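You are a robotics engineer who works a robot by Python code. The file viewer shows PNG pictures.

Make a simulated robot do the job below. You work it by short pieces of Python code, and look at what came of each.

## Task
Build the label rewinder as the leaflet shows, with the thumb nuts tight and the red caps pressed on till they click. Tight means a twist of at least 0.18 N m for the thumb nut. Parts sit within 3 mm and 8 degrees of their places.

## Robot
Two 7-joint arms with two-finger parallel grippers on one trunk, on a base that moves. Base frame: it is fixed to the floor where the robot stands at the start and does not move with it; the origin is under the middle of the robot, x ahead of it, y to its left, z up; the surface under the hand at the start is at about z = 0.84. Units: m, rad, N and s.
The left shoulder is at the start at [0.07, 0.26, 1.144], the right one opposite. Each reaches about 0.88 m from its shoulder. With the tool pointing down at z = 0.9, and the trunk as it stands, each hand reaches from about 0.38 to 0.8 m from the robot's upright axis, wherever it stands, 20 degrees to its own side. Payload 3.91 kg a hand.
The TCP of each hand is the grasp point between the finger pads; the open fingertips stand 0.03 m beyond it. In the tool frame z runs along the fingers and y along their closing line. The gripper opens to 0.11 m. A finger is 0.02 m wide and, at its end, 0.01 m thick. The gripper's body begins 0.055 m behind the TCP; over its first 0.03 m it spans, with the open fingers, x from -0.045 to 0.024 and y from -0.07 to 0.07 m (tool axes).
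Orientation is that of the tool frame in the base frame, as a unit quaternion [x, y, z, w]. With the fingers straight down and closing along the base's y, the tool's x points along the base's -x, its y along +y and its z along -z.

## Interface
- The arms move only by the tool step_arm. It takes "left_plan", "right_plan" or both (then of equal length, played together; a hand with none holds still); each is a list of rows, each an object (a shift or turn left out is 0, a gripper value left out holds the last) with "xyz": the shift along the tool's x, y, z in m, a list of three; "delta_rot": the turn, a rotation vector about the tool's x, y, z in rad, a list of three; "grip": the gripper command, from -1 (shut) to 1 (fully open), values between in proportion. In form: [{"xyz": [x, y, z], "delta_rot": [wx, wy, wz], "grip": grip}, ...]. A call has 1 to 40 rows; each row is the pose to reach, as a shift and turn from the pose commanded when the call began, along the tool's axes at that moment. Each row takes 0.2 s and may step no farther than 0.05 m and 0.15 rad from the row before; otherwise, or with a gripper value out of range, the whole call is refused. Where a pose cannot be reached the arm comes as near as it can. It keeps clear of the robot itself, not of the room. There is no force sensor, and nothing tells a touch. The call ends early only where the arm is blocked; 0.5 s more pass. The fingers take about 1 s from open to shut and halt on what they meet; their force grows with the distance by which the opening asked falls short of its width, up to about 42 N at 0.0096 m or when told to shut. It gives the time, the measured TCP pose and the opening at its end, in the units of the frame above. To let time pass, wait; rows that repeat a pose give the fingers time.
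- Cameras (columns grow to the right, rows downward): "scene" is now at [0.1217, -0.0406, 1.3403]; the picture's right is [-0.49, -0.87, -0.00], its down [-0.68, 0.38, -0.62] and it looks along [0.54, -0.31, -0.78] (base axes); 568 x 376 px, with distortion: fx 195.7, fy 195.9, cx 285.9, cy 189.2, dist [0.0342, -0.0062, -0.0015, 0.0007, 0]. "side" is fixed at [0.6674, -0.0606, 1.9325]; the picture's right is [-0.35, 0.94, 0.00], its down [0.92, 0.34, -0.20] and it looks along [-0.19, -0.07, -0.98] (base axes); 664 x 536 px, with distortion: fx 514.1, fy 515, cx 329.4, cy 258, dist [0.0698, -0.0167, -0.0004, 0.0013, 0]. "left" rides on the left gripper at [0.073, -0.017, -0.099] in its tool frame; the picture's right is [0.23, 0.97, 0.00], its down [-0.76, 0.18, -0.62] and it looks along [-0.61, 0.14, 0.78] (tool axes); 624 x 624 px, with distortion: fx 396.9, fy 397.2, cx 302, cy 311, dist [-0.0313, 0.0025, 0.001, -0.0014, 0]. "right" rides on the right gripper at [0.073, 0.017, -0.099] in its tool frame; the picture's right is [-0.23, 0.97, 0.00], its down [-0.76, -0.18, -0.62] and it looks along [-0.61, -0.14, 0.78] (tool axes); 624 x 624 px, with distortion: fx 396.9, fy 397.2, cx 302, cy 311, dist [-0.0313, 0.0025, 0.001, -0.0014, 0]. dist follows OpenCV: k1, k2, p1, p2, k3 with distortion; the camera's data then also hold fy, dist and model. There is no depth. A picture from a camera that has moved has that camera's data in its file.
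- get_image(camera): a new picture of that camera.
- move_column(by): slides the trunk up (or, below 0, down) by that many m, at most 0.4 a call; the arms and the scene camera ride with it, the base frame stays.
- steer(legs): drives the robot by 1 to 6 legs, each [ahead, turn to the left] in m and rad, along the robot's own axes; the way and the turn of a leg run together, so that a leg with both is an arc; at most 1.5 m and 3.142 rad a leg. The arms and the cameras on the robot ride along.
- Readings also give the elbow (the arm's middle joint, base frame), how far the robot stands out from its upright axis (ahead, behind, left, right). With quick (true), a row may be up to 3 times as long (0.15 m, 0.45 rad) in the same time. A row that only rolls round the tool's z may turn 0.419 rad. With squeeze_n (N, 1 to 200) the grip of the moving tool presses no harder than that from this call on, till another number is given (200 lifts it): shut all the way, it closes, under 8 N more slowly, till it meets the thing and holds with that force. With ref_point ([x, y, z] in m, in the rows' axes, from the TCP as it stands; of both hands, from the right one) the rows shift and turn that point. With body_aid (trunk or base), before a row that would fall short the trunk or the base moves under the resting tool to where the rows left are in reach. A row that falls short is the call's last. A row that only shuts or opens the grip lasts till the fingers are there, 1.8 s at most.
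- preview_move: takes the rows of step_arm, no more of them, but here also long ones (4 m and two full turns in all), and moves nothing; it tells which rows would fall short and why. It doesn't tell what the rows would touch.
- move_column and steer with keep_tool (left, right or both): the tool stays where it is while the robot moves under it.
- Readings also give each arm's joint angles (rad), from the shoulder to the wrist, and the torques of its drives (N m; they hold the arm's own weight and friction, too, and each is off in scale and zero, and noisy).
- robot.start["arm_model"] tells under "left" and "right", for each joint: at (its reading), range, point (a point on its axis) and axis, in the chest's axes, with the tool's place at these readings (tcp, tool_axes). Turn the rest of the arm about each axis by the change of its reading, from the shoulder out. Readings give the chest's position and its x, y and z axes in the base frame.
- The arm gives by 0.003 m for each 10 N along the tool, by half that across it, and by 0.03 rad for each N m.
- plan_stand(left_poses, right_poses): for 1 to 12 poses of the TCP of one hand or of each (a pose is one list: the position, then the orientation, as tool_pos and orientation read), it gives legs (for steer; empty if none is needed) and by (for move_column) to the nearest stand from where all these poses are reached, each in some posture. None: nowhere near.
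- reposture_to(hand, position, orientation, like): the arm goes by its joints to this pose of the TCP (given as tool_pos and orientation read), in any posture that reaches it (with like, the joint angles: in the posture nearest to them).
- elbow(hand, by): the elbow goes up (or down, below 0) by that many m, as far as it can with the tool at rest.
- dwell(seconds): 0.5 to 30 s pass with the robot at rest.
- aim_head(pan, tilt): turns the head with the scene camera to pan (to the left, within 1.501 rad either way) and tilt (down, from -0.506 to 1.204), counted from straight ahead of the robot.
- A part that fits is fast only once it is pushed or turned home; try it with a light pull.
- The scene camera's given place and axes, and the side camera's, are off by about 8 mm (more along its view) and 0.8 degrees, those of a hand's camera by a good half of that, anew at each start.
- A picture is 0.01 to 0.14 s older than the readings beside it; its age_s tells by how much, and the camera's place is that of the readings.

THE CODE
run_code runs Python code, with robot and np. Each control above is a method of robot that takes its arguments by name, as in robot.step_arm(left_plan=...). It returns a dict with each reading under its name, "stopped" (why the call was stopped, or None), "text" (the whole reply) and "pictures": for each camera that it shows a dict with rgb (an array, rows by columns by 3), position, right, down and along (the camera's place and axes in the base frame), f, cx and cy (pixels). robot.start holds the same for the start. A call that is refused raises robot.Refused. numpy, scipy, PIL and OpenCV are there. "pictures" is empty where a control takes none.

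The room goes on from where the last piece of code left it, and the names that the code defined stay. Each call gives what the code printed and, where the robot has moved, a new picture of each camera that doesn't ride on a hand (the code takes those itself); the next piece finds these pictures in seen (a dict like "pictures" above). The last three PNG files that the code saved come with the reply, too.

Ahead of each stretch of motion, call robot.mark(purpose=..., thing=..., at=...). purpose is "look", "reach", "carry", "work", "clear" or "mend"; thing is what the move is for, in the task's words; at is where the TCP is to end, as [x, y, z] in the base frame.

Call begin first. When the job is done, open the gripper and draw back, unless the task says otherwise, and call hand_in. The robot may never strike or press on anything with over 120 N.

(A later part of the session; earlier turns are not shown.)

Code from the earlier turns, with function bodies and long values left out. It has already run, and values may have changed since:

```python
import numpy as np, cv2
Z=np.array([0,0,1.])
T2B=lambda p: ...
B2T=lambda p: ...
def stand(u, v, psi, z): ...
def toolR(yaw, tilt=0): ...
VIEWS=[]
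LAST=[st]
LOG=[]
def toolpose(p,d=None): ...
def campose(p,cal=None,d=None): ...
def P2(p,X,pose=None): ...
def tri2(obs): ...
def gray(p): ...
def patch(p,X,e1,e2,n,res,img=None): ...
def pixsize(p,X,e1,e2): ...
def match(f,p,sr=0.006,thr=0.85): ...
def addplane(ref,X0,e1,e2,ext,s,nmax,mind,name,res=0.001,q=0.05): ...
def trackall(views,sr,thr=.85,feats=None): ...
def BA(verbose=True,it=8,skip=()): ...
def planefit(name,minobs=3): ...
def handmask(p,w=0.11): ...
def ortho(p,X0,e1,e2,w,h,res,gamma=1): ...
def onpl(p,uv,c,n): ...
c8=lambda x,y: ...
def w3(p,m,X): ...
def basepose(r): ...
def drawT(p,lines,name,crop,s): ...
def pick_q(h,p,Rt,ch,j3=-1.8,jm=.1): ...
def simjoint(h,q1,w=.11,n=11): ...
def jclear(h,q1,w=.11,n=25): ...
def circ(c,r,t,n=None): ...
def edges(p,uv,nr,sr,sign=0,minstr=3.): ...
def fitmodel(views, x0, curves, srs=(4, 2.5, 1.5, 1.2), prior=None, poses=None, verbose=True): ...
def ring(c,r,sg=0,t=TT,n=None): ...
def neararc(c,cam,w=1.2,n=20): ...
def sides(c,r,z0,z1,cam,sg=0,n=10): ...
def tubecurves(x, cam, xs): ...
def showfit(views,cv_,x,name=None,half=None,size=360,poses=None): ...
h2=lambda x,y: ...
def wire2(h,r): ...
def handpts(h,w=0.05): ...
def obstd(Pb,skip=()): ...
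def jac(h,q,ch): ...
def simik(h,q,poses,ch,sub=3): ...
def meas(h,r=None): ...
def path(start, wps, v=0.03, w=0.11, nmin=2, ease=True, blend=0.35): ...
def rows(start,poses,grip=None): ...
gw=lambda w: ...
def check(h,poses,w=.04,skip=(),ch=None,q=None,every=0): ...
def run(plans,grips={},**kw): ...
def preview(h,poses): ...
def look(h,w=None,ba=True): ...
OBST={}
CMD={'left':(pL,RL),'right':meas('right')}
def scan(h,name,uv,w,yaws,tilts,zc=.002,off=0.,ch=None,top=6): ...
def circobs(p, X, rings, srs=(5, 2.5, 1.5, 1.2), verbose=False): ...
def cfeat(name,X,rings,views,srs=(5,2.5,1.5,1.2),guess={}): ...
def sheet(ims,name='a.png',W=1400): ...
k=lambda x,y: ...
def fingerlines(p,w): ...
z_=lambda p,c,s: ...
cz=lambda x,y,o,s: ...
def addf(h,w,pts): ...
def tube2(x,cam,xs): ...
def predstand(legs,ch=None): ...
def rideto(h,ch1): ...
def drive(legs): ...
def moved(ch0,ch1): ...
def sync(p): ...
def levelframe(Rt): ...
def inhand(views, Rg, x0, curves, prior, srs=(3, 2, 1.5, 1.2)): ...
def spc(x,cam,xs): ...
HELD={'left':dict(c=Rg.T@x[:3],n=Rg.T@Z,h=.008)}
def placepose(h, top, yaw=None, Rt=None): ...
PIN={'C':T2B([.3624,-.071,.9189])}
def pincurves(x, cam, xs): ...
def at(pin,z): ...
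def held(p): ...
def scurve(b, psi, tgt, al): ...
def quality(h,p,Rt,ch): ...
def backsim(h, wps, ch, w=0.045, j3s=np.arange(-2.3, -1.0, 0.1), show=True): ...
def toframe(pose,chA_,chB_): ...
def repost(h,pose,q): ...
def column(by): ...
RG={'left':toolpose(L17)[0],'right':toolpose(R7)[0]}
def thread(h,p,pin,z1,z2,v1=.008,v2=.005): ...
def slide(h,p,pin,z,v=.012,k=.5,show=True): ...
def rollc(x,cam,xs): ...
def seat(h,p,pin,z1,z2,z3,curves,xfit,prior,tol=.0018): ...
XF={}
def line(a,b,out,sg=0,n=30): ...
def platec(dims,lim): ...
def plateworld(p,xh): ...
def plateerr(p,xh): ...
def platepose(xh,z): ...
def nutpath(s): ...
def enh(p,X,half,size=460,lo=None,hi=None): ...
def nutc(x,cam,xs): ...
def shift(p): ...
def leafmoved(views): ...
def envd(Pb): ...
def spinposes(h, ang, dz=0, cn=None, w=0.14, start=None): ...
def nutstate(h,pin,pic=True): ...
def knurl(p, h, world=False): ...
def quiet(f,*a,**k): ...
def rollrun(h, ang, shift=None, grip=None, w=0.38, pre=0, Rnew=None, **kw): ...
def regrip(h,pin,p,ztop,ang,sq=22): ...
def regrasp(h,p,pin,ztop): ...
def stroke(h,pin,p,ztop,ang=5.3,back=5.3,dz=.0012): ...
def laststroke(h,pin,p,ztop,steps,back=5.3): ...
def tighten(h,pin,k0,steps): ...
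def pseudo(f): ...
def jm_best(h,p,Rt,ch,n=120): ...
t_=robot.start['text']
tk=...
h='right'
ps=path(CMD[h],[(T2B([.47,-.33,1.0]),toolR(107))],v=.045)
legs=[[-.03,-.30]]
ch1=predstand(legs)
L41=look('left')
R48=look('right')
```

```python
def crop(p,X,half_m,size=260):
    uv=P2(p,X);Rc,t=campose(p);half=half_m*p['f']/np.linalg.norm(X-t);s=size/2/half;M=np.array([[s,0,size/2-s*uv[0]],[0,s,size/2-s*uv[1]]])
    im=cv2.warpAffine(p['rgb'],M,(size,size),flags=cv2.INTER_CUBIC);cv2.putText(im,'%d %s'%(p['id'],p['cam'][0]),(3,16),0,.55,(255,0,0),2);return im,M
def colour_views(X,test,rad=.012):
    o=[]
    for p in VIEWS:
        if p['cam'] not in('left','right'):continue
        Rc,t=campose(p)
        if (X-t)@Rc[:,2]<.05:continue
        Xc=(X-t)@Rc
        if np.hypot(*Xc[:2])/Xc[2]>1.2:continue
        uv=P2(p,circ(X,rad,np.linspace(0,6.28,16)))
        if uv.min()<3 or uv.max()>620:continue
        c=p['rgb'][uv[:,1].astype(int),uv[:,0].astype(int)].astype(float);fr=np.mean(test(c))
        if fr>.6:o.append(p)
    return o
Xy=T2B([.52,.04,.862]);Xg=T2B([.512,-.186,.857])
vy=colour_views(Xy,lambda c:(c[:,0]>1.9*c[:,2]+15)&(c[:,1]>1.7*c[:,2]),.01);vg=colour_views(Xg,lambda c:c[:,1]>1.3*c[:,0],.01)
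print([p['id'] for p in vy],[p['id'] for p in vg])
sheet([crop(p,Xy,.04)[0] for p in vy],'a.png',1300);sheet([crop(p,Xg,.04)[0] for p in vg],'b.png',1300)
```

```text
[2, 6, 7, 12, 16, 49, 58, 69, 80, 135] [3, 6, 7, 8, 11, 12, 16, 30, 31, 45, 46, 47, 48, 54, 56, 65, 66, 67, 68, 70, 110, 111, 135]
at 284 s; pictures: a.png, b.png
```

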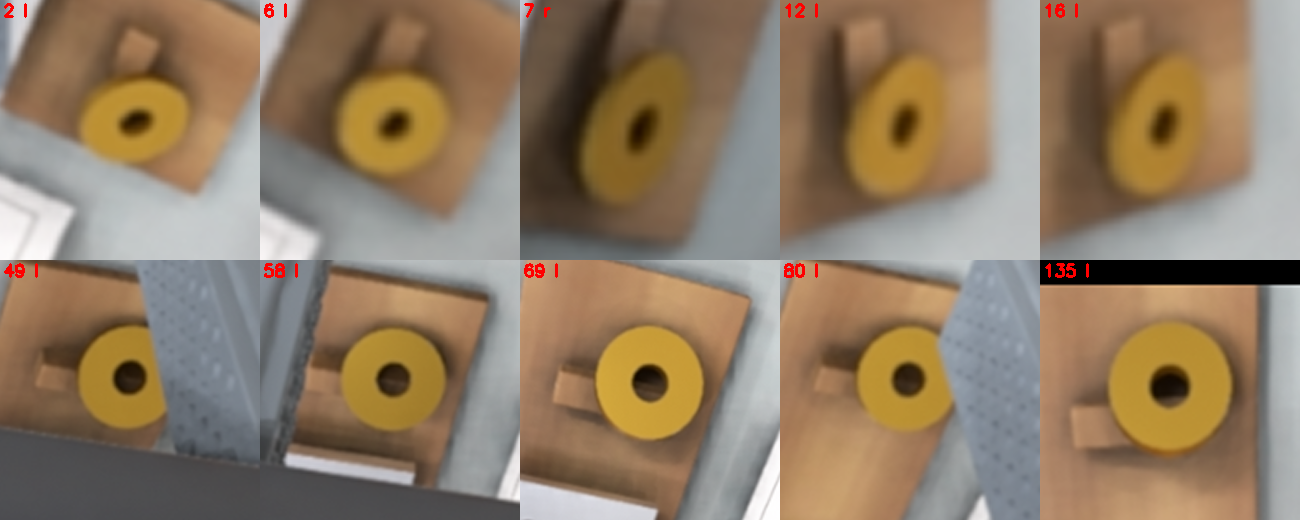

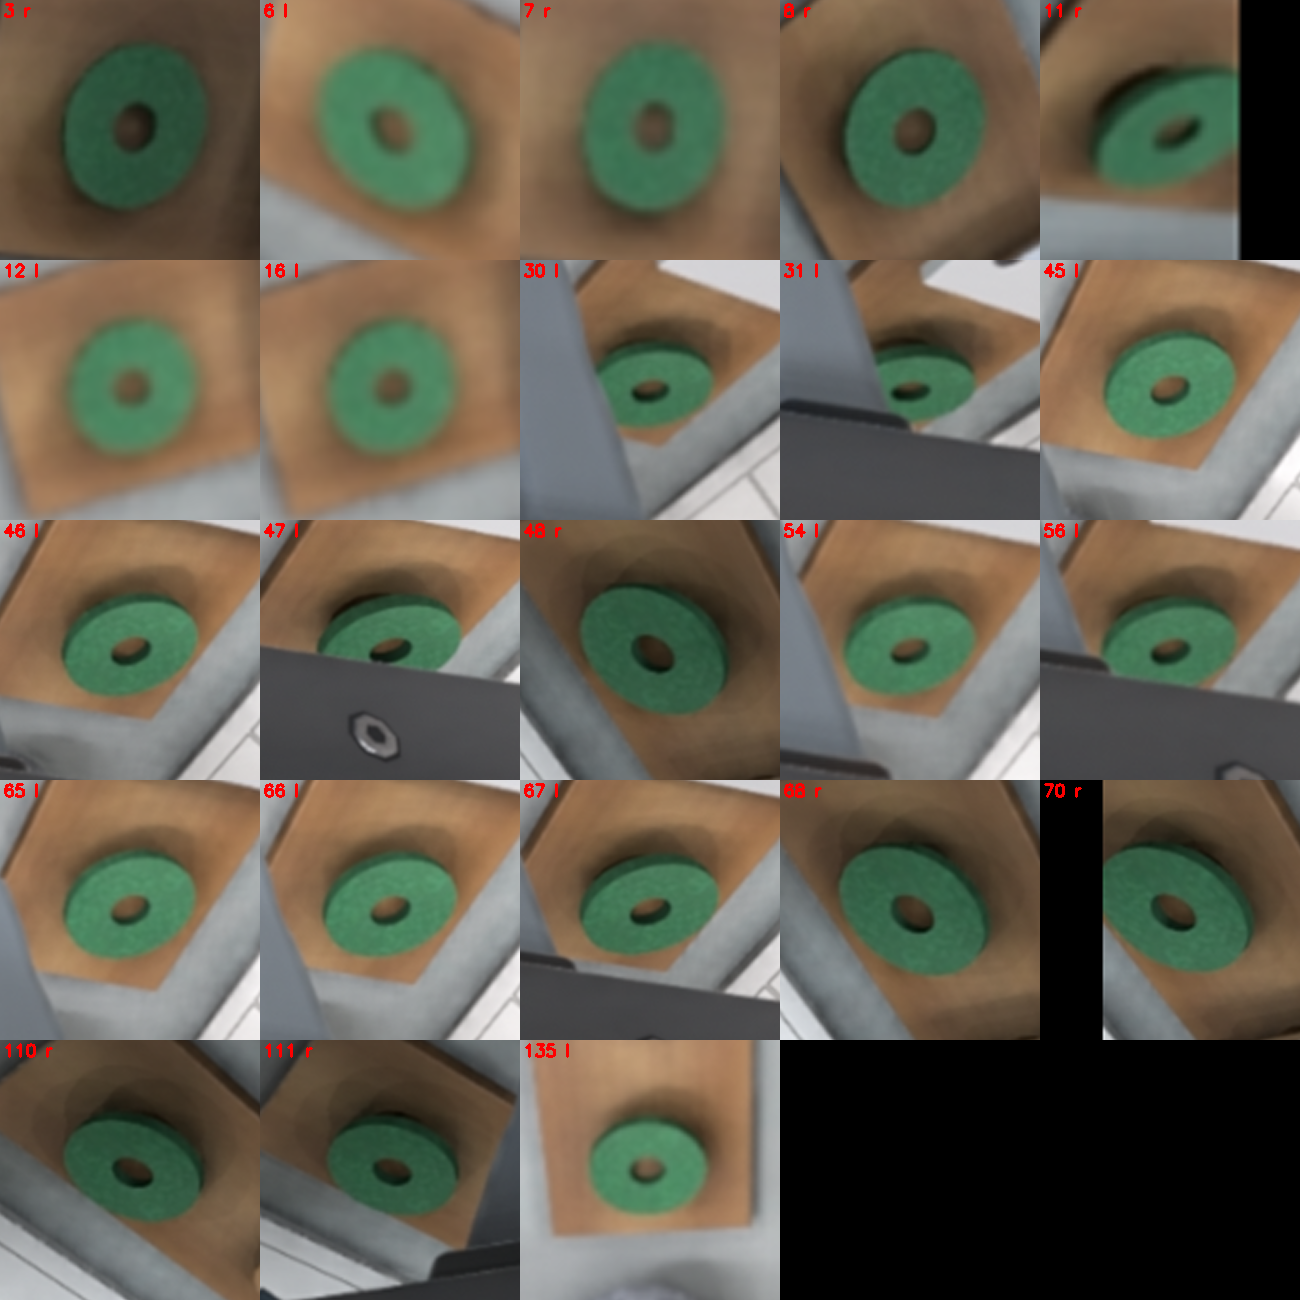

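```python
pseudo(circ);pseudo(edges)
def nrm(a,b):
    n=T2B([a,b,1.]);return n/np.linalg.norm(n)
def ringn(c,r,n,t,sg=0):
    e1=np.cross(T2B([0,1,0]),n);e1/=np.linalg.norm(e1);e2=np.cross(n,e1);d=np.cos(t)[:,None]*e1+np.sin(t)[:,None]*e2
    return c+r*d,c+1.1*r*d,sg
def nearang(c,n,cam):
    e1=np.cross(T2B([0,1,0]),n);e1/=np.linalg.norm(e1);e2=np.cross(n,e1);d=cam-c;return np.arctan2(d@e2,d@e1)
def washc(x,cam,xs):
    # top centre(3), tilt(2), R, r, thickness
    n=nrm(x[3]*100,x[4]*100);a=nearang(xs[:3],nrm(xs[3]*100,xs[4]*100),cam);t=np.linspace(-1.35,1.35,24)
    return [ringn(x[:3],x[5],n,a+np.pi+t),ringn(x[:3]-n*x[7],x[5],n,a+t),ringn(x[:3],x[6],n,np.linspace(0,6.28,24,endpoint=False))]
vg2=[p for p in vg if p['id'] in(8,45,46,48,54,65,66,68,110,135,3)]
xg=fitmodel(vg2,np.r_[Xg,0,0,.018,.0055,.003],washc,prior=[.01]*3+[.003]*2+[.003,.001,.002]);print(B2T(xg[:3]),xg[3:5]*100,xg[5:])
vy2=[p for p in vy if p['id'] in(2,6,7,12,16,58,69,135,80,49)]
xy=np.r_[Xy,.001,.005,.018,.0055,.003]
for i in range(2):xy=fitmodel(vy2,xy,washc,prior=[.01]*3+[.005]*2+[.003,.001,.002]);print(B2T(xy[:3]),xy[3:5]*100,xy[5:])
a=showfit(vg2[:5],washc,xg,size=260);b=showfit(vy2[:5],washc,xy,size=260);c=showfit(vy2[5:],washc,xy,size=260);sheet([a,b,c],W=1300)
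```

```text
circ (c, r, t, n=None)
n ? np array + NULL|self (1.0, 0, 0) () np array + NULL|self (0, 1.0, 0) () =e2, e1
np array + NULL|self n () np linalg norm + NULL|self n () / =n np cross + NULL|self (0, 1.0, 0) n () =e1, e1 np linalg norm + NULL|self e1 () /= =e1 np cross + NULL|self n, e1 () =e2
np array + NULL|self c () r np cos + NULL|self t () None None None [] e1 * np sin + NULL|self t () None None None [] e2 * + * +

edges (p, uv, nr, sr, sign=0, minstr=3.0)
np arange + NULL|self sr 1.5 - sr 1.51 + 0.25 () =s, uv None None None None None [] s None None None None [] nr None None None None None [] * + astype + NULL|self np float32 () =G
np stack + NULL|self nr None None 1 [] nr None None 0 [] 1 () astype + NULL|self np float32 () None None None None None [] =tn, p 'rgbf' [] astype + NULL|self np float32 () =im
np mean + NULL|self (-0.6, 0, 0.6) k =k cv2 remap + NULL|self im, G k, tn * + (Ellipsis, 0) [] G, k tn * + (Ellipsis, 1) [] cv2 INTER_CUBIC cv2 BORDER_REPLICATE ('borderMode',) =k 0 () =pr
ndi gaussian_filter1d + NULL|self pr 2.0 1 1 ('axis', 'order') 4 * =d
sign 0 bool(==) ? np linalg norm + NULL|self d -1 ('axis',) 1.73 / np maximum + NULL|self sign, d mean + NULL|self -1 () * 0 () =m
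m None None 1 -1 [] m None None None -2 [] >= m None None 1 -1 [] m None None 2 None [] > & np abs + NULL|self s 1 -1 () sr <= & =pk
np where + NULL|self pk, m None None 1 -1 [] np exp + NULL|self -0.5 s 1 -1 sr 0.8 * / 2 ** * () * 0 () =sc_, sc_ argmax + NULL|self 1 () 1 + =j np arange + NULL|self len + NULL uv () () =i
m i j 1 - [] m i j [] m i j 1 + [] =c =b =a s j [] 0.25 np clip + NULL|self 0.5 a c - * a 2 b * - c + 1e-09 - / -1 1 () * + =off
im shape None 2 =H =W sc_ max + NULL|self 1 () 0 > b minstr > & uv None None 0 [] 2 > & uv None None 1 [] 2 > & uv None None 0 [] W 3 - < & uv None None 1 [] H 3 - < & =ok
'mask' p ? ok cv2 remap + NULL|self p 'mask' [] uv None None None 0 [] astype + NULL|self np float32 () uv None None None 1 [] astype + NULL|self np float32 () cv2 INTER_NEAREST () 0 [] 0.5 > &= =ok
uv off None None None [] nr * + ok b
=k

   n 761 / 792 rms 0.14 sd [0.02 0.02 0.03 0.02 0.02 0.02 0.02 0.07]
[ 0.5112 -0.1853  0.8582] [ 0.0007 -0.0023] [0.0179 0.0054 0.0003]
   n 595 / 720 rms 0.21 sd [0.02 0.03 0.07 0.07 0.07 0.03 0.03 0.15]
[0.5202 0.0406 0.8572] [0.0118 0.617 ] [0.016  0.0053 0.0005]
   n 595 / 720 rms 0.21 sd [0.02 0.03 0.07 0.07 0.07 0.03 0.03 0.15]
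[0.5202 0.0406 0.8572] [0.0111 0.6166] [0.016  0.0053 0.0004]
at 284 s; pictures: a.png
```

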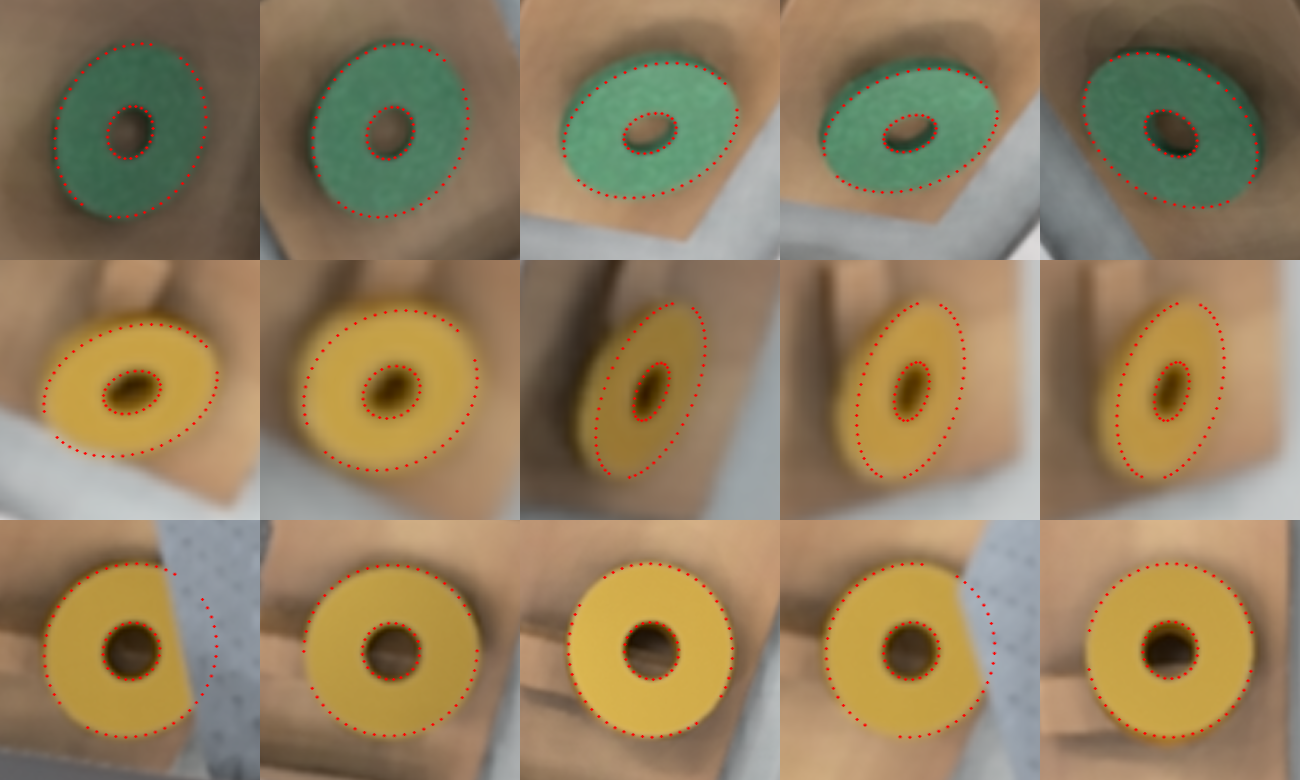

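```python
def thick(x0,views,t0):
    f=lambda x,cam,xs:[washc(np.r_[x0[:7],x[0]],cam,x0)[1]]
    return fitmodel(views,[t0],f,srs=(1.2,1,1),prior=[.003])
print(thick(xg,[p for p in vg if p['id'] in(46,66,67,110,111,54)],.004),thick(xy,[p for p in vy if p['id'] in(7,12,16,2)],.004))
h='left';OBST['yel']=(.5202,.0406,.016,.866)
for n_ in ('pinR',):OBST[n_]=(*B2T(at('R',0))[:2],.005,.9335)
G=xg[:3].copy();yw=-100
gp=G+Z*(.03-.0065)
wps=[(gp+T2B([0,.05,.11]),toolR(yw)),(gp+Z*.032,toolR(yw),.025)]
ps=path(CMD[h],wps,v=.04);Q=check(h,ps,.048,every=3)
check(h,path(ps[-1],[(gp,toolR(yw),.012)]),.048,q=Q[-1]);
```

```text
n 116 / 144 rms 0.16 sd [0.04]
   n 78 / 96 rms 0.22 sd [0.1]
[0.0041] [0.0046]
left 10 rows; ikerr 0.0 jm 0.29(j5) hand [287.  43. 102.] arm [288. 142. 166. 276.  99. 127.] {'roll': 58, 'rolB': 75} low 0.8837 q [ 1.28  0.04 -2.03  1.03 -1.03 -0.02  1.16]
    [ 0.507 -0.028  1.05 ] [ 1.56  0.54 -1.97  1.76 -1.18 -0.08  1.2 ] [291. 114. 116.] [292. 218. 218.]
    [ 0.51  -0.113  1.004] [ 1.46  0.31 -1.96  1.49 -1.14 -0.07  1.27] [288.  88. 106.] [288. 192. 199.]
    [ 0.511 -0.162  0.95 ] [ 1.36  0.14 -1.99  1.23 -1.08 -0.05  1.22] [287.  61. 123.] [289. 162. 186.]
    [ 0.511 -0.185  0.914] [ 1.28  0.04 -2.03  1.03 -1.03 -0.02  1.16] [287.  43. 108.] [292. 142. 166.]
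left 5 rows; ikerr 0.0 jm 0.40(j2) hand [287.  27. 100.] arm [292. 125. 153. 275.  67. 119.] {'roll': 57, 'rolB': 70} low 0.8517 q [ 1.22 -0.   -2.07  0.91 -0.97  0.01  1.1 ]
at 284 s; pictures: none, as the robot has not moved
```

```python
h='left'
r=run({h:ps},{h:list(np.linspace(gw(.066),gw(.048),6))})
L42=look(h)
def flatc(x,cam,xs): return [ring(x[:3],x[3],0,neararc(xs,cam,1.3)+np.pi),ring(x[:3],x[4],0),ring(x[:3]-Z*x[5],x[3],0,neararc(xs,cam,1.0))]
x=fitmodel([L42],np.r_[G,.018,.0054,.004],flatc,prior=[.004,.004,.0002,.0002,.0002,.0002]);print(B2T(x[:3]-G)*1000,x[3:])
im=showfit([L42],flatc,x,size=300)
if np.linalg.norm(x[:2]-G[:2])<.003:
    sync(L42);gp=np.r_[x[:2],G[2]+.03-.0065]
    r=run({h:path(CMD[h],[(gp,toolR(yw),.012)])});L43=look(h);Rt,t=toolpose(L43);print('washer top in tool',((np.r_[x[:2],G[2]]-t)@Rt*1000).round(1))
    sheet([L42['rgb'][100:430],L43['rgb'][100:430],im],W=1250)
```

```text
left at [ 0.5168 -0.1869  0.9176] err [ 5.6 -1.6  3.9] [ 1.  5. -3.] w 0.0481 q [ 1.28  0.03 -2.02  1.   -1.04 -0.01  1.14] cz 1.4237
view 137 feats 8 [-0.   0.   0.  -0.1  0.3  0. ]
   n 88 / 88 rms 0.13 sd [0.04 0.09 0.2  0.04 0.02 0.16]
[ 0.143  -0.1977 -0.0131] [0.0179 0.0055 0.0039]
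left at [ 0.5114 -0.1855  0.882 ] err [0.1 0.  0.3] [-6. -1. -3.] w 0.0481 q [ 1.21  0.   -2.05  0.9  -0.98 -0.01  1.09] cz 1.4237
view 138 feats 3 [ 0.   0.1  0.1  0.2  0.4 -0.2]
washer top in tool [-0.3  0.2 24. ]
at 288 s; pictures: scene, side, a.png
```

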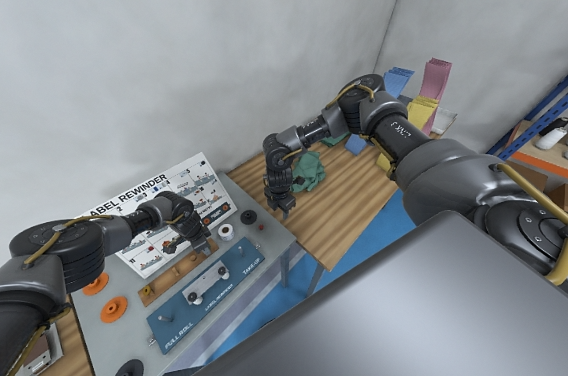

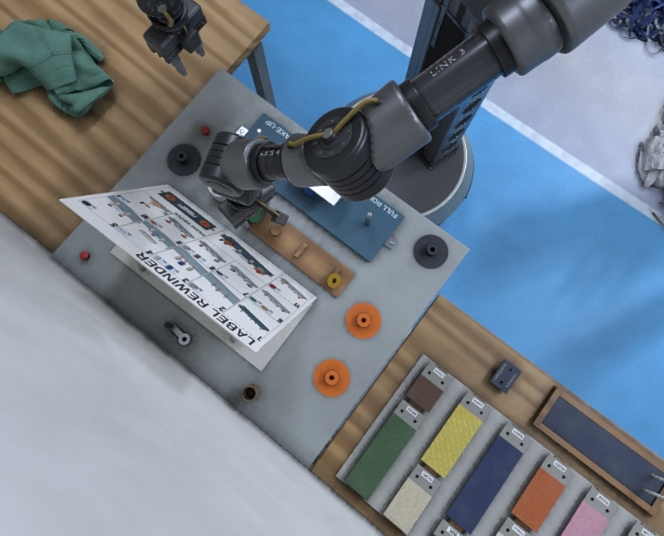

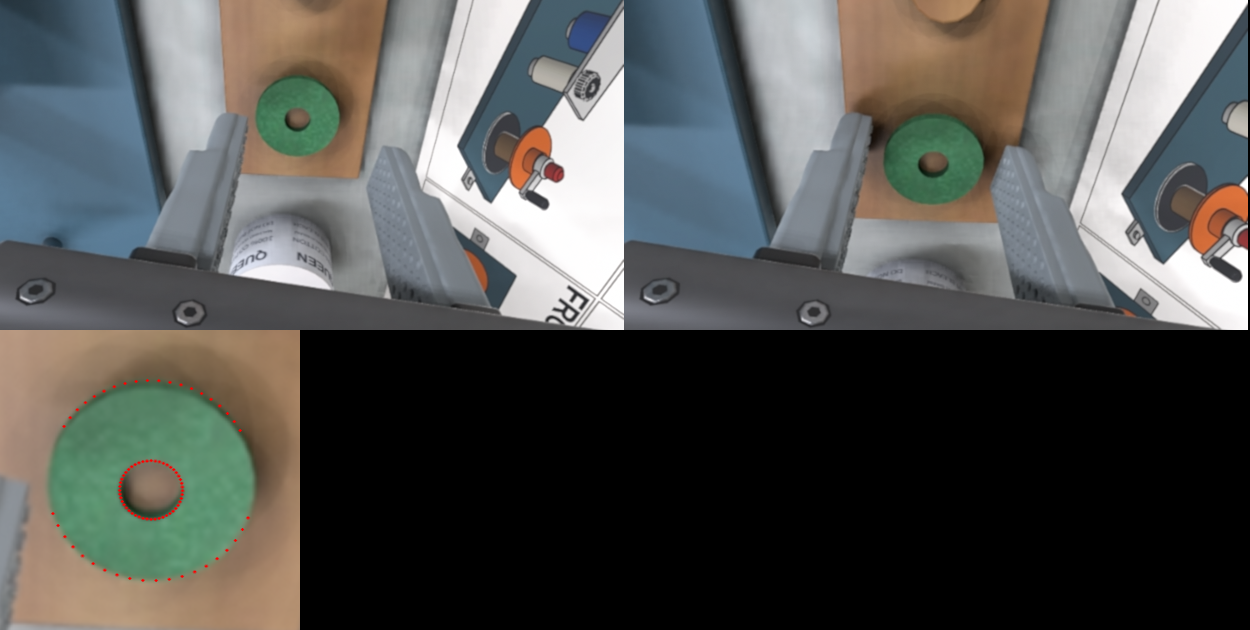

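```python
h='left'
r=run({h:[CMD[h]]},{h:-1},squeeze_n=18)
L44=look(h,ba=False);Rt,t=toolpose(L44);RG[h]=Rt
def wash2(x,cam,xs):
    # in-hand: far arc of the top rim, and the bore
    return [ring(x[:3],x[3],0,neararc(xs,cam,.9)+np.pi),ring(x[:3],x[4],0),ring(x[:3]-Z*x[5],x[3],0,neararc(xs,cam,.8))]
PW=[.003,.003,.0003,.0001,.0001,.0002]
x,im=inhand([L44],RG[h],np.r_[G-t,.018,.0054,.004],wash2,PW);XF[h]=x;HELD[h]=dict(c=RG[h].T@x[:3],n=Rt.T@Z);print(HELD[h],x[3:])
e=placepose(h,at('L',.926+.004+.009),Rt=toolR(-100))
wps=[(CMD[h][0]+Z*.03,CMD[h][1],.02),(T2B([.47,-.11,.985]),toolR(-100)),(e[0]+T2B([.012,-.02,.018]),e[1]),(*e,.02)]
ps=path(CMD[h],wps,v=.04);Q=check(h,ps,.036,skip=('pinL',),every=3)
check(h,path(ps[-1],[(*placepose(h,at('L',.858),Rt=toolR(-100)),.012)]),.046,skip=('pinL',),q=Q[-1]);sheet([L44['rgb'][100:430],im],W=1000)
```

```text
left at [ 0.5122 -0.1863  0.8809] err [ 0.9 -0.8 -0.8] [-4. -0. -3.] w 0.0344 q [ 1.21  0.   -2.04  0.9  -0.98 -0.01  1.09] cz 1.4237
   n 88 / 88 rms 0.13 sd [0.04 0.17 0.27 0.05 0.02 0.14]
{'c': array([-0.    ,  0.0002,  0.024 ]), 'n': array([-0.0015,  0.0045, -1.    ])} [0.0179 0.0055 0.0039]
left 12 rows; ikerr 0.0 jm 0.31(j5) hand [287.  35. 102.] arm [291. 128. 155. 274.  74. 120.] {'nutC': 38, 'pinC': 45} low 0.8589 q [ 1.31  0.64 -2.02  2.07 -1.11 -0.47  1.48]
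    [ 0.511 -0.185  0.889] [ 1.23  0.01 -2.04  0.92 -1.   -0.01  1.1 ] [287.  35. 102.] [291. 128. 155.]
    [ 0.491 -0.148  0.948] [ 1.34  0.19 -1.96  1.34 -1.09 -0.13  1.27] [307.  82. 123.] [304. 180. 196.]
    [ 0.44  -0.069  0.984] [ 1.38  0.43 -1.95  1.8  -1.16 -0.27  1.45] [359. 144. 145.] [333. 243. 244.]
    [0.384 0.006 0.974] [ 1.34  0.61 -2.01  2.06 -1.14 -0.44  1.51] [414. 186. 193.] [354. 281. 284.]
    [0.376 0.019 0.963] [ 1.31  0.64 -2.02  2.07 -1.11 -0.47  1.48] [422. 188. 198.] [360. 279. 286.]
left 9 rows; ikerr 0.0 jm 0.36(j5) hand [422. 157. 155.] arm [360. 235. 242. 314.  67. 171.] {'nutC': 36, 'pinC': 45} low 0.8518 q [ 1.14  0.6  -2.05  1.84 -0.93 -0.52  1.26]
at 289 s; pictures: scene, side, a.png
```

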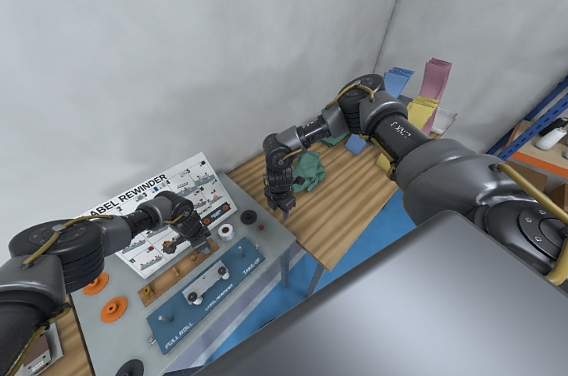

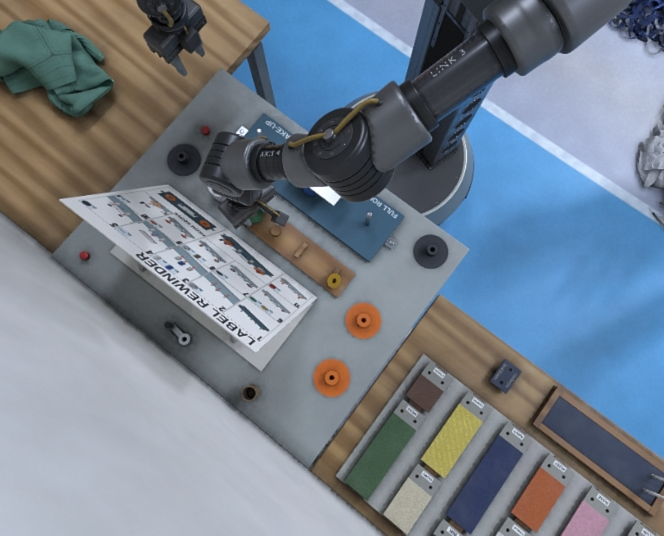

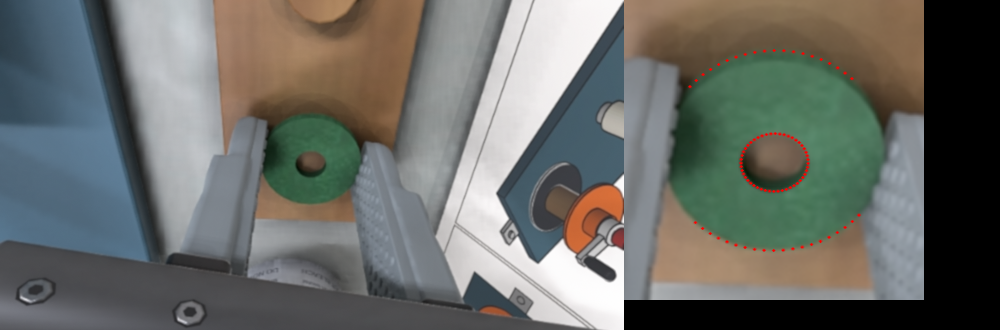

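```python
h='left'
robot.mark(purpose='carry',thing='green washer',at=placepose(h,at('L',.858),Rt=toolR(-100))[0].tolist())
r=run({h:ps});L45=look(h)
x,im=inhand([L45],RG[h],XF[h],wash2,PW);print('slip',((RG[h].T@x[:3]-HELD[h]['c'])*1000).round(1));c,n=held(L45);print(B2T(c-at('L',.939))*1000,B2T(n))
def pinc(x,cam,xs):
    # cx,cy,R,ztop,rtop
    c=np.array([x[0],x[1],0.]);return sides(c,x[2],.862,xs[3]-.005,cam,0,24)+[ring(c+Z*x[3],x[4],0,neararc(xs,cam,1.1,12)+np.pi),ring(c+Z*.8508,x[2],0,neararc(xs,cam,1.1,12))]
def visible(X,p):
    Rc,t=campose(p);Xc=(X-t)@Rc
    if Xc[2]<.05 or np.hypot(*Xc[:2])/Xc[2]>1.0:return False
    uv=P2(p,X)
    if uv.min()<10 or uv.max()>612:return False
    return 'mask' not in p or p['mask'][int(uv[1]),int(uv[0])]>.5
for pin,zt in (('L',.926),('R',.9335)):
    vs=[p for p in VIEWS if p['cam'] in('left','right') and p.get('n',0)>=12 and visible(at(pin,zt),p) and visible(at(pin,.86),p)]
    print(pin,[p['id'] for p in vs]);globals()['vs'+pin]=vs
    sheet([crop(p,at(pin,zt),.014,160)[0] for p in vs],'b.png' if pin=='L' else 'c.png',1280)
sheet([L45['rgb'][:430],im],W=1000)
```

```text
left at [0.3757 0.0216 0.9626] err [-0.6  2.2 -0.4] [-2.  0. -3.] w 0.0344 q [ 1.32  0.64 -2.04  2.08 -1.11 -0.47  1.48] cz 1.421
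view 140 feats 11 [ 0.1  0.   0.1 -0.1  0.4 -0.1]
   n 87 / 88 rms 0.17 sd [0.04 0.17 0.28 0.05 0.02 0.14]
slip [-0. -0.  0.]
[-0.1865  2.3485 -0.1987] [-0.0008  0.0008  1.    ]
L [16, 117, 118, 119, 120, 121, 123, 126, 129, 132, 135]
R [16, 91, 92, 93, 95, 96, 98, 101, 104, 110, 111, 112]
at 292 s; pictures: scene, side, b.png, c.png, a.png
```

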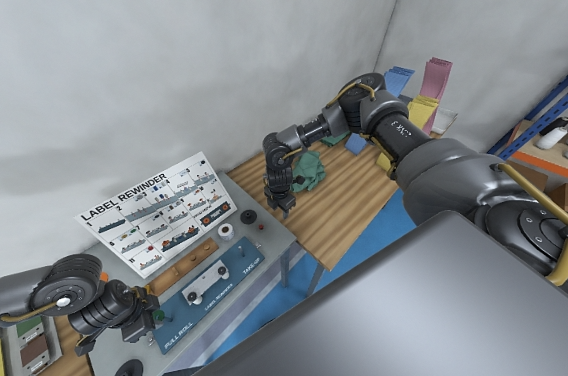

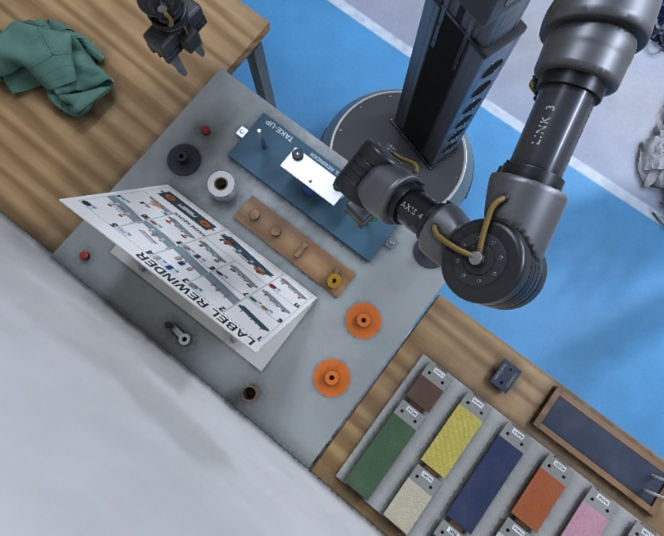

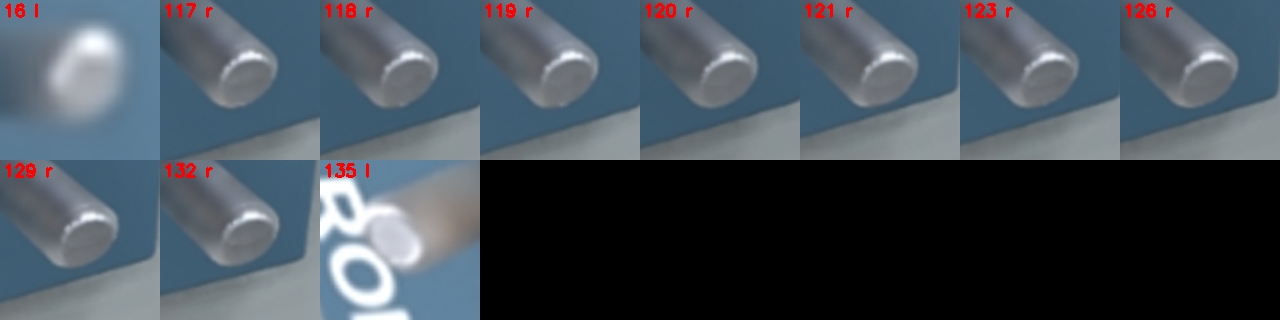

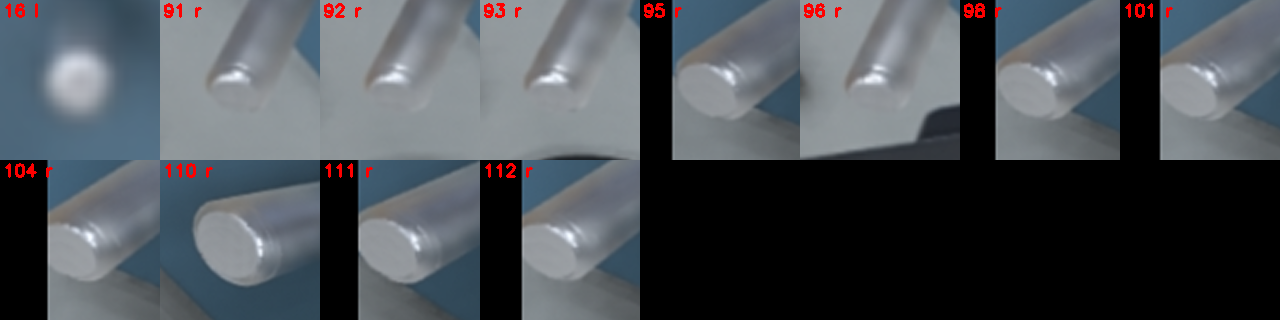

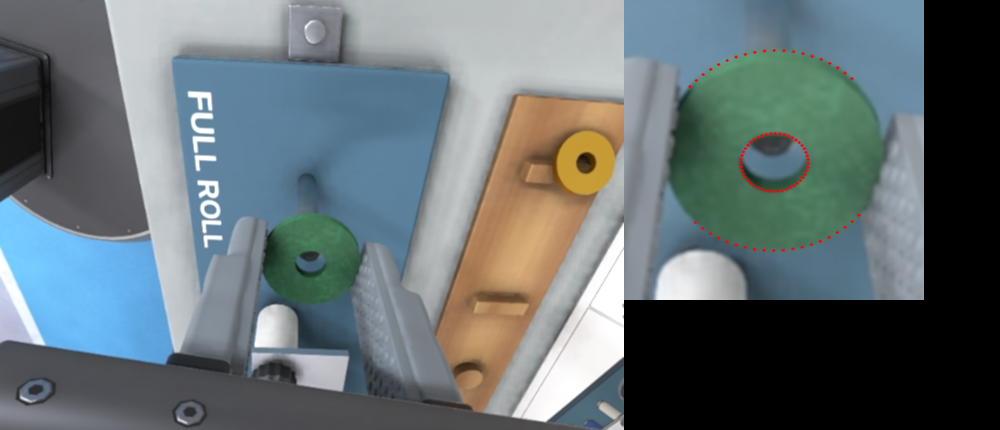

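```python
for pin,zt,ids in (('L',.926,(16,117,120,123,129,135,140)),('R',.9335,(16,91,93,95,110,111,117))):
    vs=[VIEWS[i] for i in ids]
    x=fitmodel(vs,[*PIN[pin][:2],.005,zt,.0045],pinc,srs=(2.5,1.5,1.2),prior=[.003,.003,.0003,.003,.0002]);print(pin,B2T([x[0],x[1],x[3]]),x[2],x[4],'shift',B2T(np.r_[x[:2]-np.array(PIN[pin][:2]),0])*1000)
    globals()['xp'+pin]=x;globals()['im'+pin]=showfit(vs,pinc,x,size=280)
sheet([imL[:,:1120],imL[:,1120:],imR[:,:1120],imR[:,1120:]],W=1120)
```

```text
n 434 / 504 rms 0.16 sd [0.03 0.01 0.01 0.13 0.08]
L [0.3765 0.0199 0.9258] 0.0049755426383547505 0.004752415561000835 shift [-0.1412  0.5811  0.    ]
   n 311 / 504 rms 0.19 sd [0.03 0.03 0.01 0.28 0.13]
R [ 0.3771 -0.2701  0.9346] 0.004953742812381652 0.004356142333670017 shift [0.1488 0.015  0.    ]
at 292 s; pictures: a.png
```

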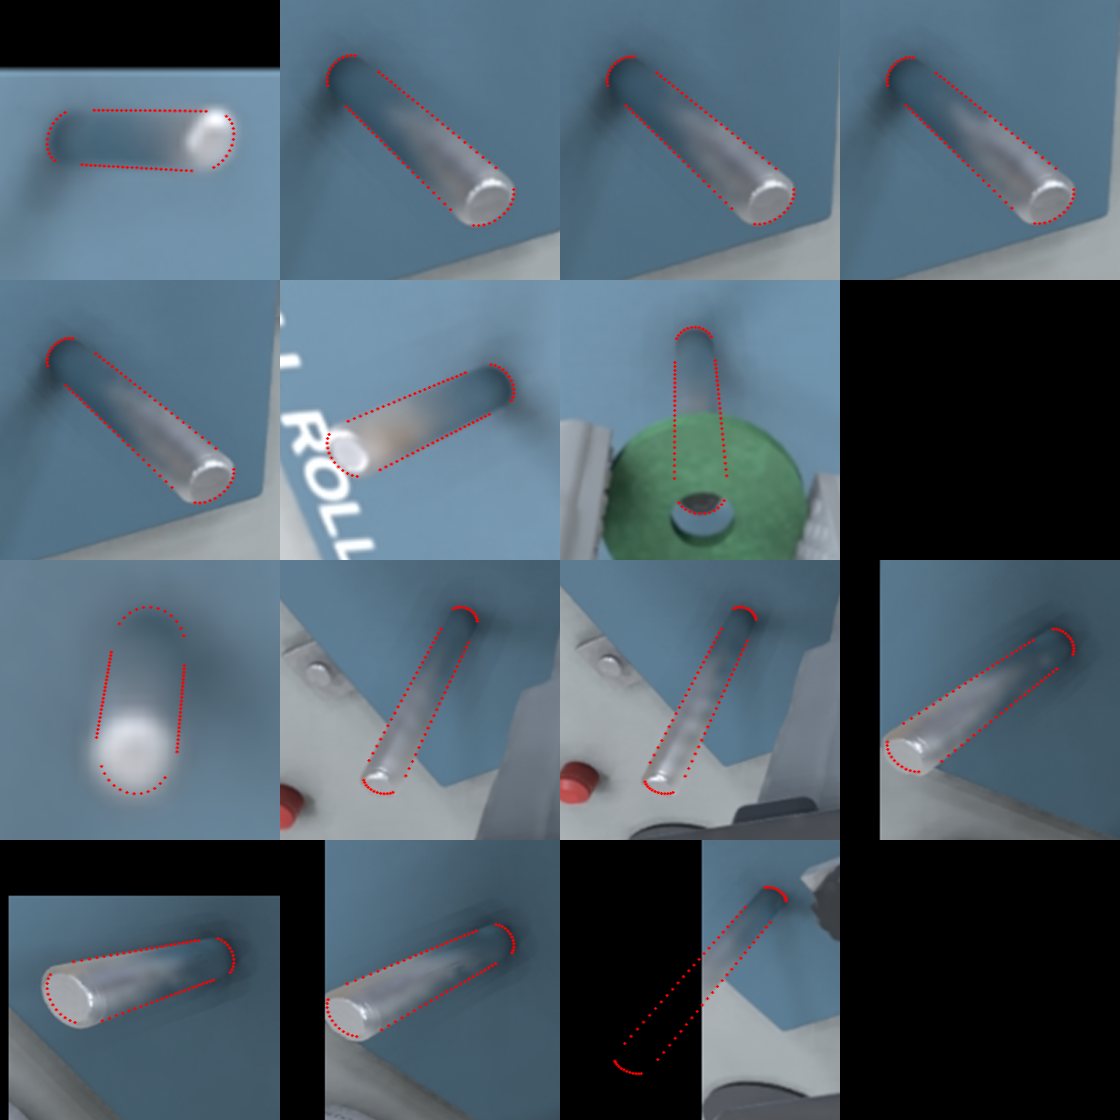

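```python
PIN['L']=np.r_[xpL[:2],PIN['L'][2:]] if len(PIN['L'])>2 else xpL[:2].copy()
PIN['R']=np.r_[xpR[:2],PIN['R'][2:]] if len(PIN['R'])>2 else xpR[:2].copy()
TOP={'L':.9263,'R':.9348};OBST['pinR']=(*B2T(at('R',0))[:2],.005,.935)
def state(h,pin,curves,prior,q=None):
    q=look(h) if q is None else q
    x,im=quiet(inhand,[q],RG[h],XF[h],curves,prior);slip=RG[h].T@x[:3]-HELD[h]['c'];c,n=held(q)
    print('top z %.4f'%c[2],'off',(B2T(c-at(pin,0))[:2]*1000).round(2),'axis',(B2T(n)[:2]*1000).round(),'slip',(slip*1000).round(1),'tq',LAST[0][h+'_joint torques'][:4]);q['im']=im;q['slip']=slip;q['off']=(c-at(pin,c[2]));q['z']=c[2];return q
def goto_top(h,p,pin,z,k=1.,v=.006,level=True):
    # move the held part's top centre to height z over the pin; lateral error corrected in the first part of the way
    sync(p);c,n=held(p);tgt=at(pin,z)+(c-at(pin,c[2]))*(1-k)
    b=placepose(h,tgt) if level else (CMD[h][0]+tgt-c,CMD[h][1]);dz=c[2]-z
    a=(b[0]+Z*dz*.6,b[1])
    return run({h:path(CMD[h],[(*a,v),(*b,v)],ease=False,blend=0)})
h='left';goto_top(h,L45,'L',TOP['L']+.004+.0015)
L46=state(h,'L',wash2,PW);sheet([L46['rgb'][100:430],L46['im']],W=1000)
```

```text
left at [0.3759 0.0185 0.9567] err [-0.3 -1.5  0.9] [ 0.  1. -1.] w 0.0344 q [ 1.31  0.62 -2.05  2.05 -1.08 -0.48  1.47] cz 1.423
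view 141 feats 11 [ 0.  -0.1 -0.1  0.1  0.1 -0.4]
top z 0.9321 off [ 0.08 -1.35] axis [ 2. -1.] slip [ 0. -0.  0.] tq [17.56, 1.77, 5.9, 4.57]
at 293 s; pictures: scene, side, a.png
```

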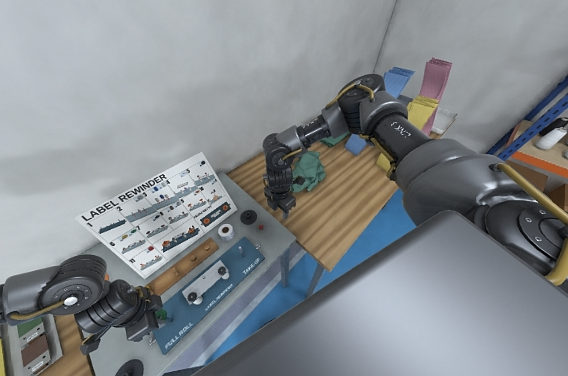

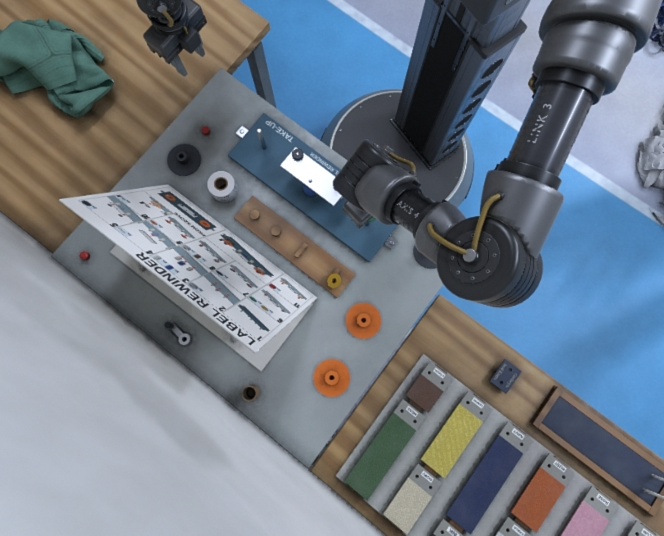

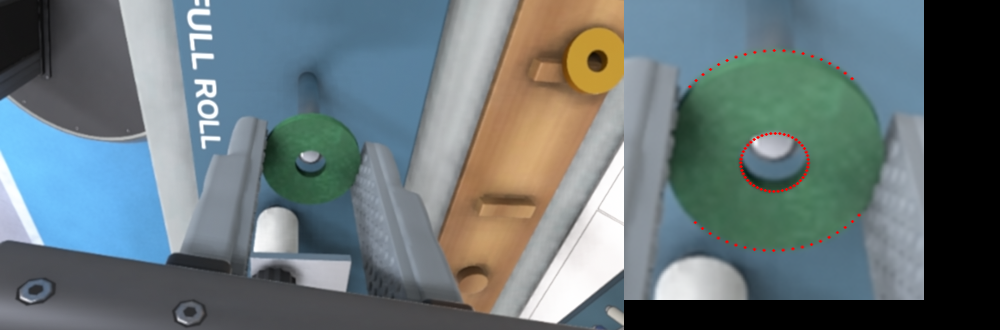

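```python
h='left'
def enter(h,p,pin,z,k=.9,v=.003):
    sync(p);c,n=held(p);d=-(c-at(pin,c[2]))*k;p0,R0_=CMD[h]
    return run({h:[(p0+d-Z*.0003,R0_)]+path((p0+d-Z*.0003,R0_),[(p0+d+Z*(z-c[2]),R0_,v)],ease=False,blend=0)})
enter(h,L46,'L',TOP['L']-.002)
L47=state(h,'L',wash2,PW);sheet([L47['rgb'][100:430],L47['im']],W=1000)
```

```text
left at [0.3754 0.0198 0.9478] err [-0.8 -0.  -0.5] [-2.  0.  3.] w 0.0344 q [ 1.29  0.62 -2.06  2.03 -1.06 -0.48  1.45] cz 1.423
view 142 feats 11 [-0.  -0.1  0.1  0.7  0.1  0.2]
top z 0.9238 off [-0.44 -0.59] axis [1. 1.] slip [ 0.1  0.  -0.1] tq [16.53, 1.52, 5.3, 3.91]
at 294 s; pictures: scene, side, a.png
```

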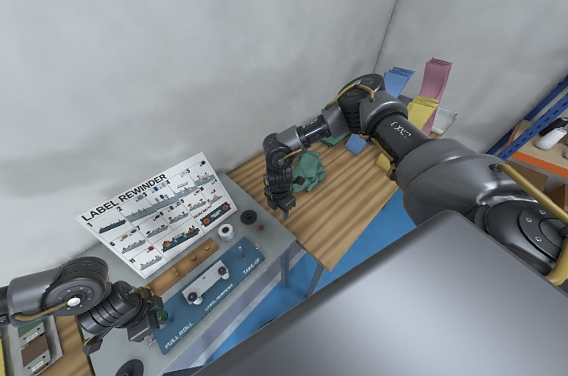

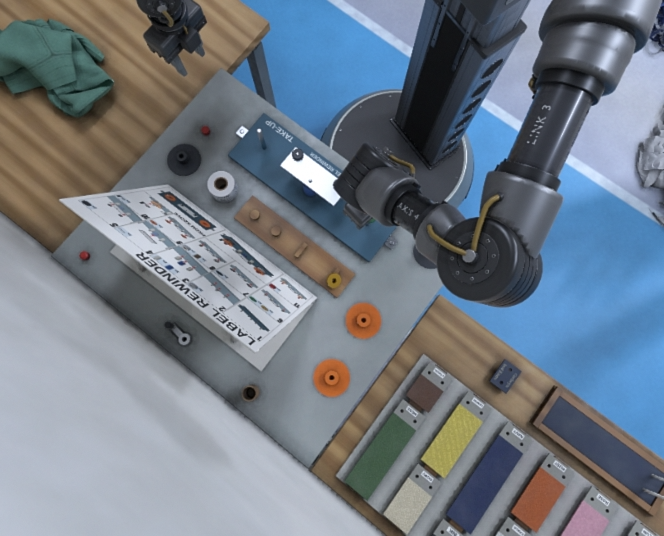

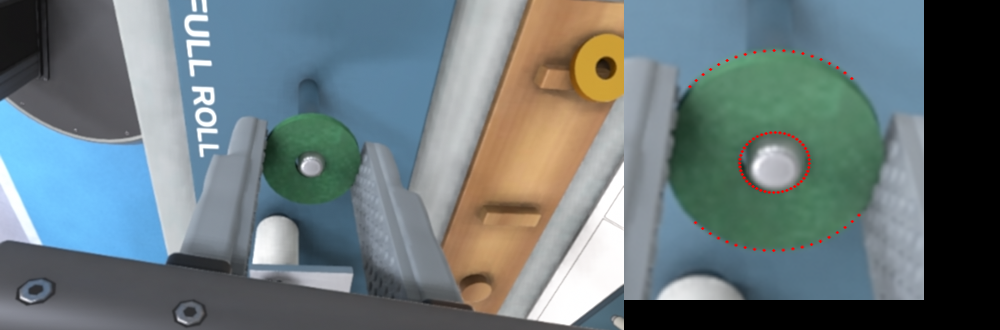

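```python
h='left'
def down(h,p,pin,z,k=.6,v=.01):
    sync(p);c,n=held(p);d=-(c-at(pin,c[2]))*k;p0,R0_=CMD[h]
    return run({h:path(CMD[h],[(p0+d-Z*.006,R0_,v),(p0+d+Z*(z-c[2]),R0_,v)])})
down(h,L47,'L',.8588)
L48=state(h,'L',wash2,PW);sheet([L48['rgb'][100:430],L48['im']],W=1000)
```

```text
left at [0.3766 0.0202 0.8828] err [ 0.5  0.4 -0. ] [ 0.  0. -3.] w 0.0344 q [ 1.15  0.6  -2.06  1.84 -0.93 -0.52  1.27] cz 1.423
view 143 feats 9 [ 0.   0.   0.1 -0.2  0.2  0.3]
top z 0.8594 off [0.21 0.18] axis [-0. -0.] slip [ 0.  -0.1 -0. ] tq [15.84, 2.15, 4.7, 4.87]
at 296 s; pictures: scene, side, a.png
```

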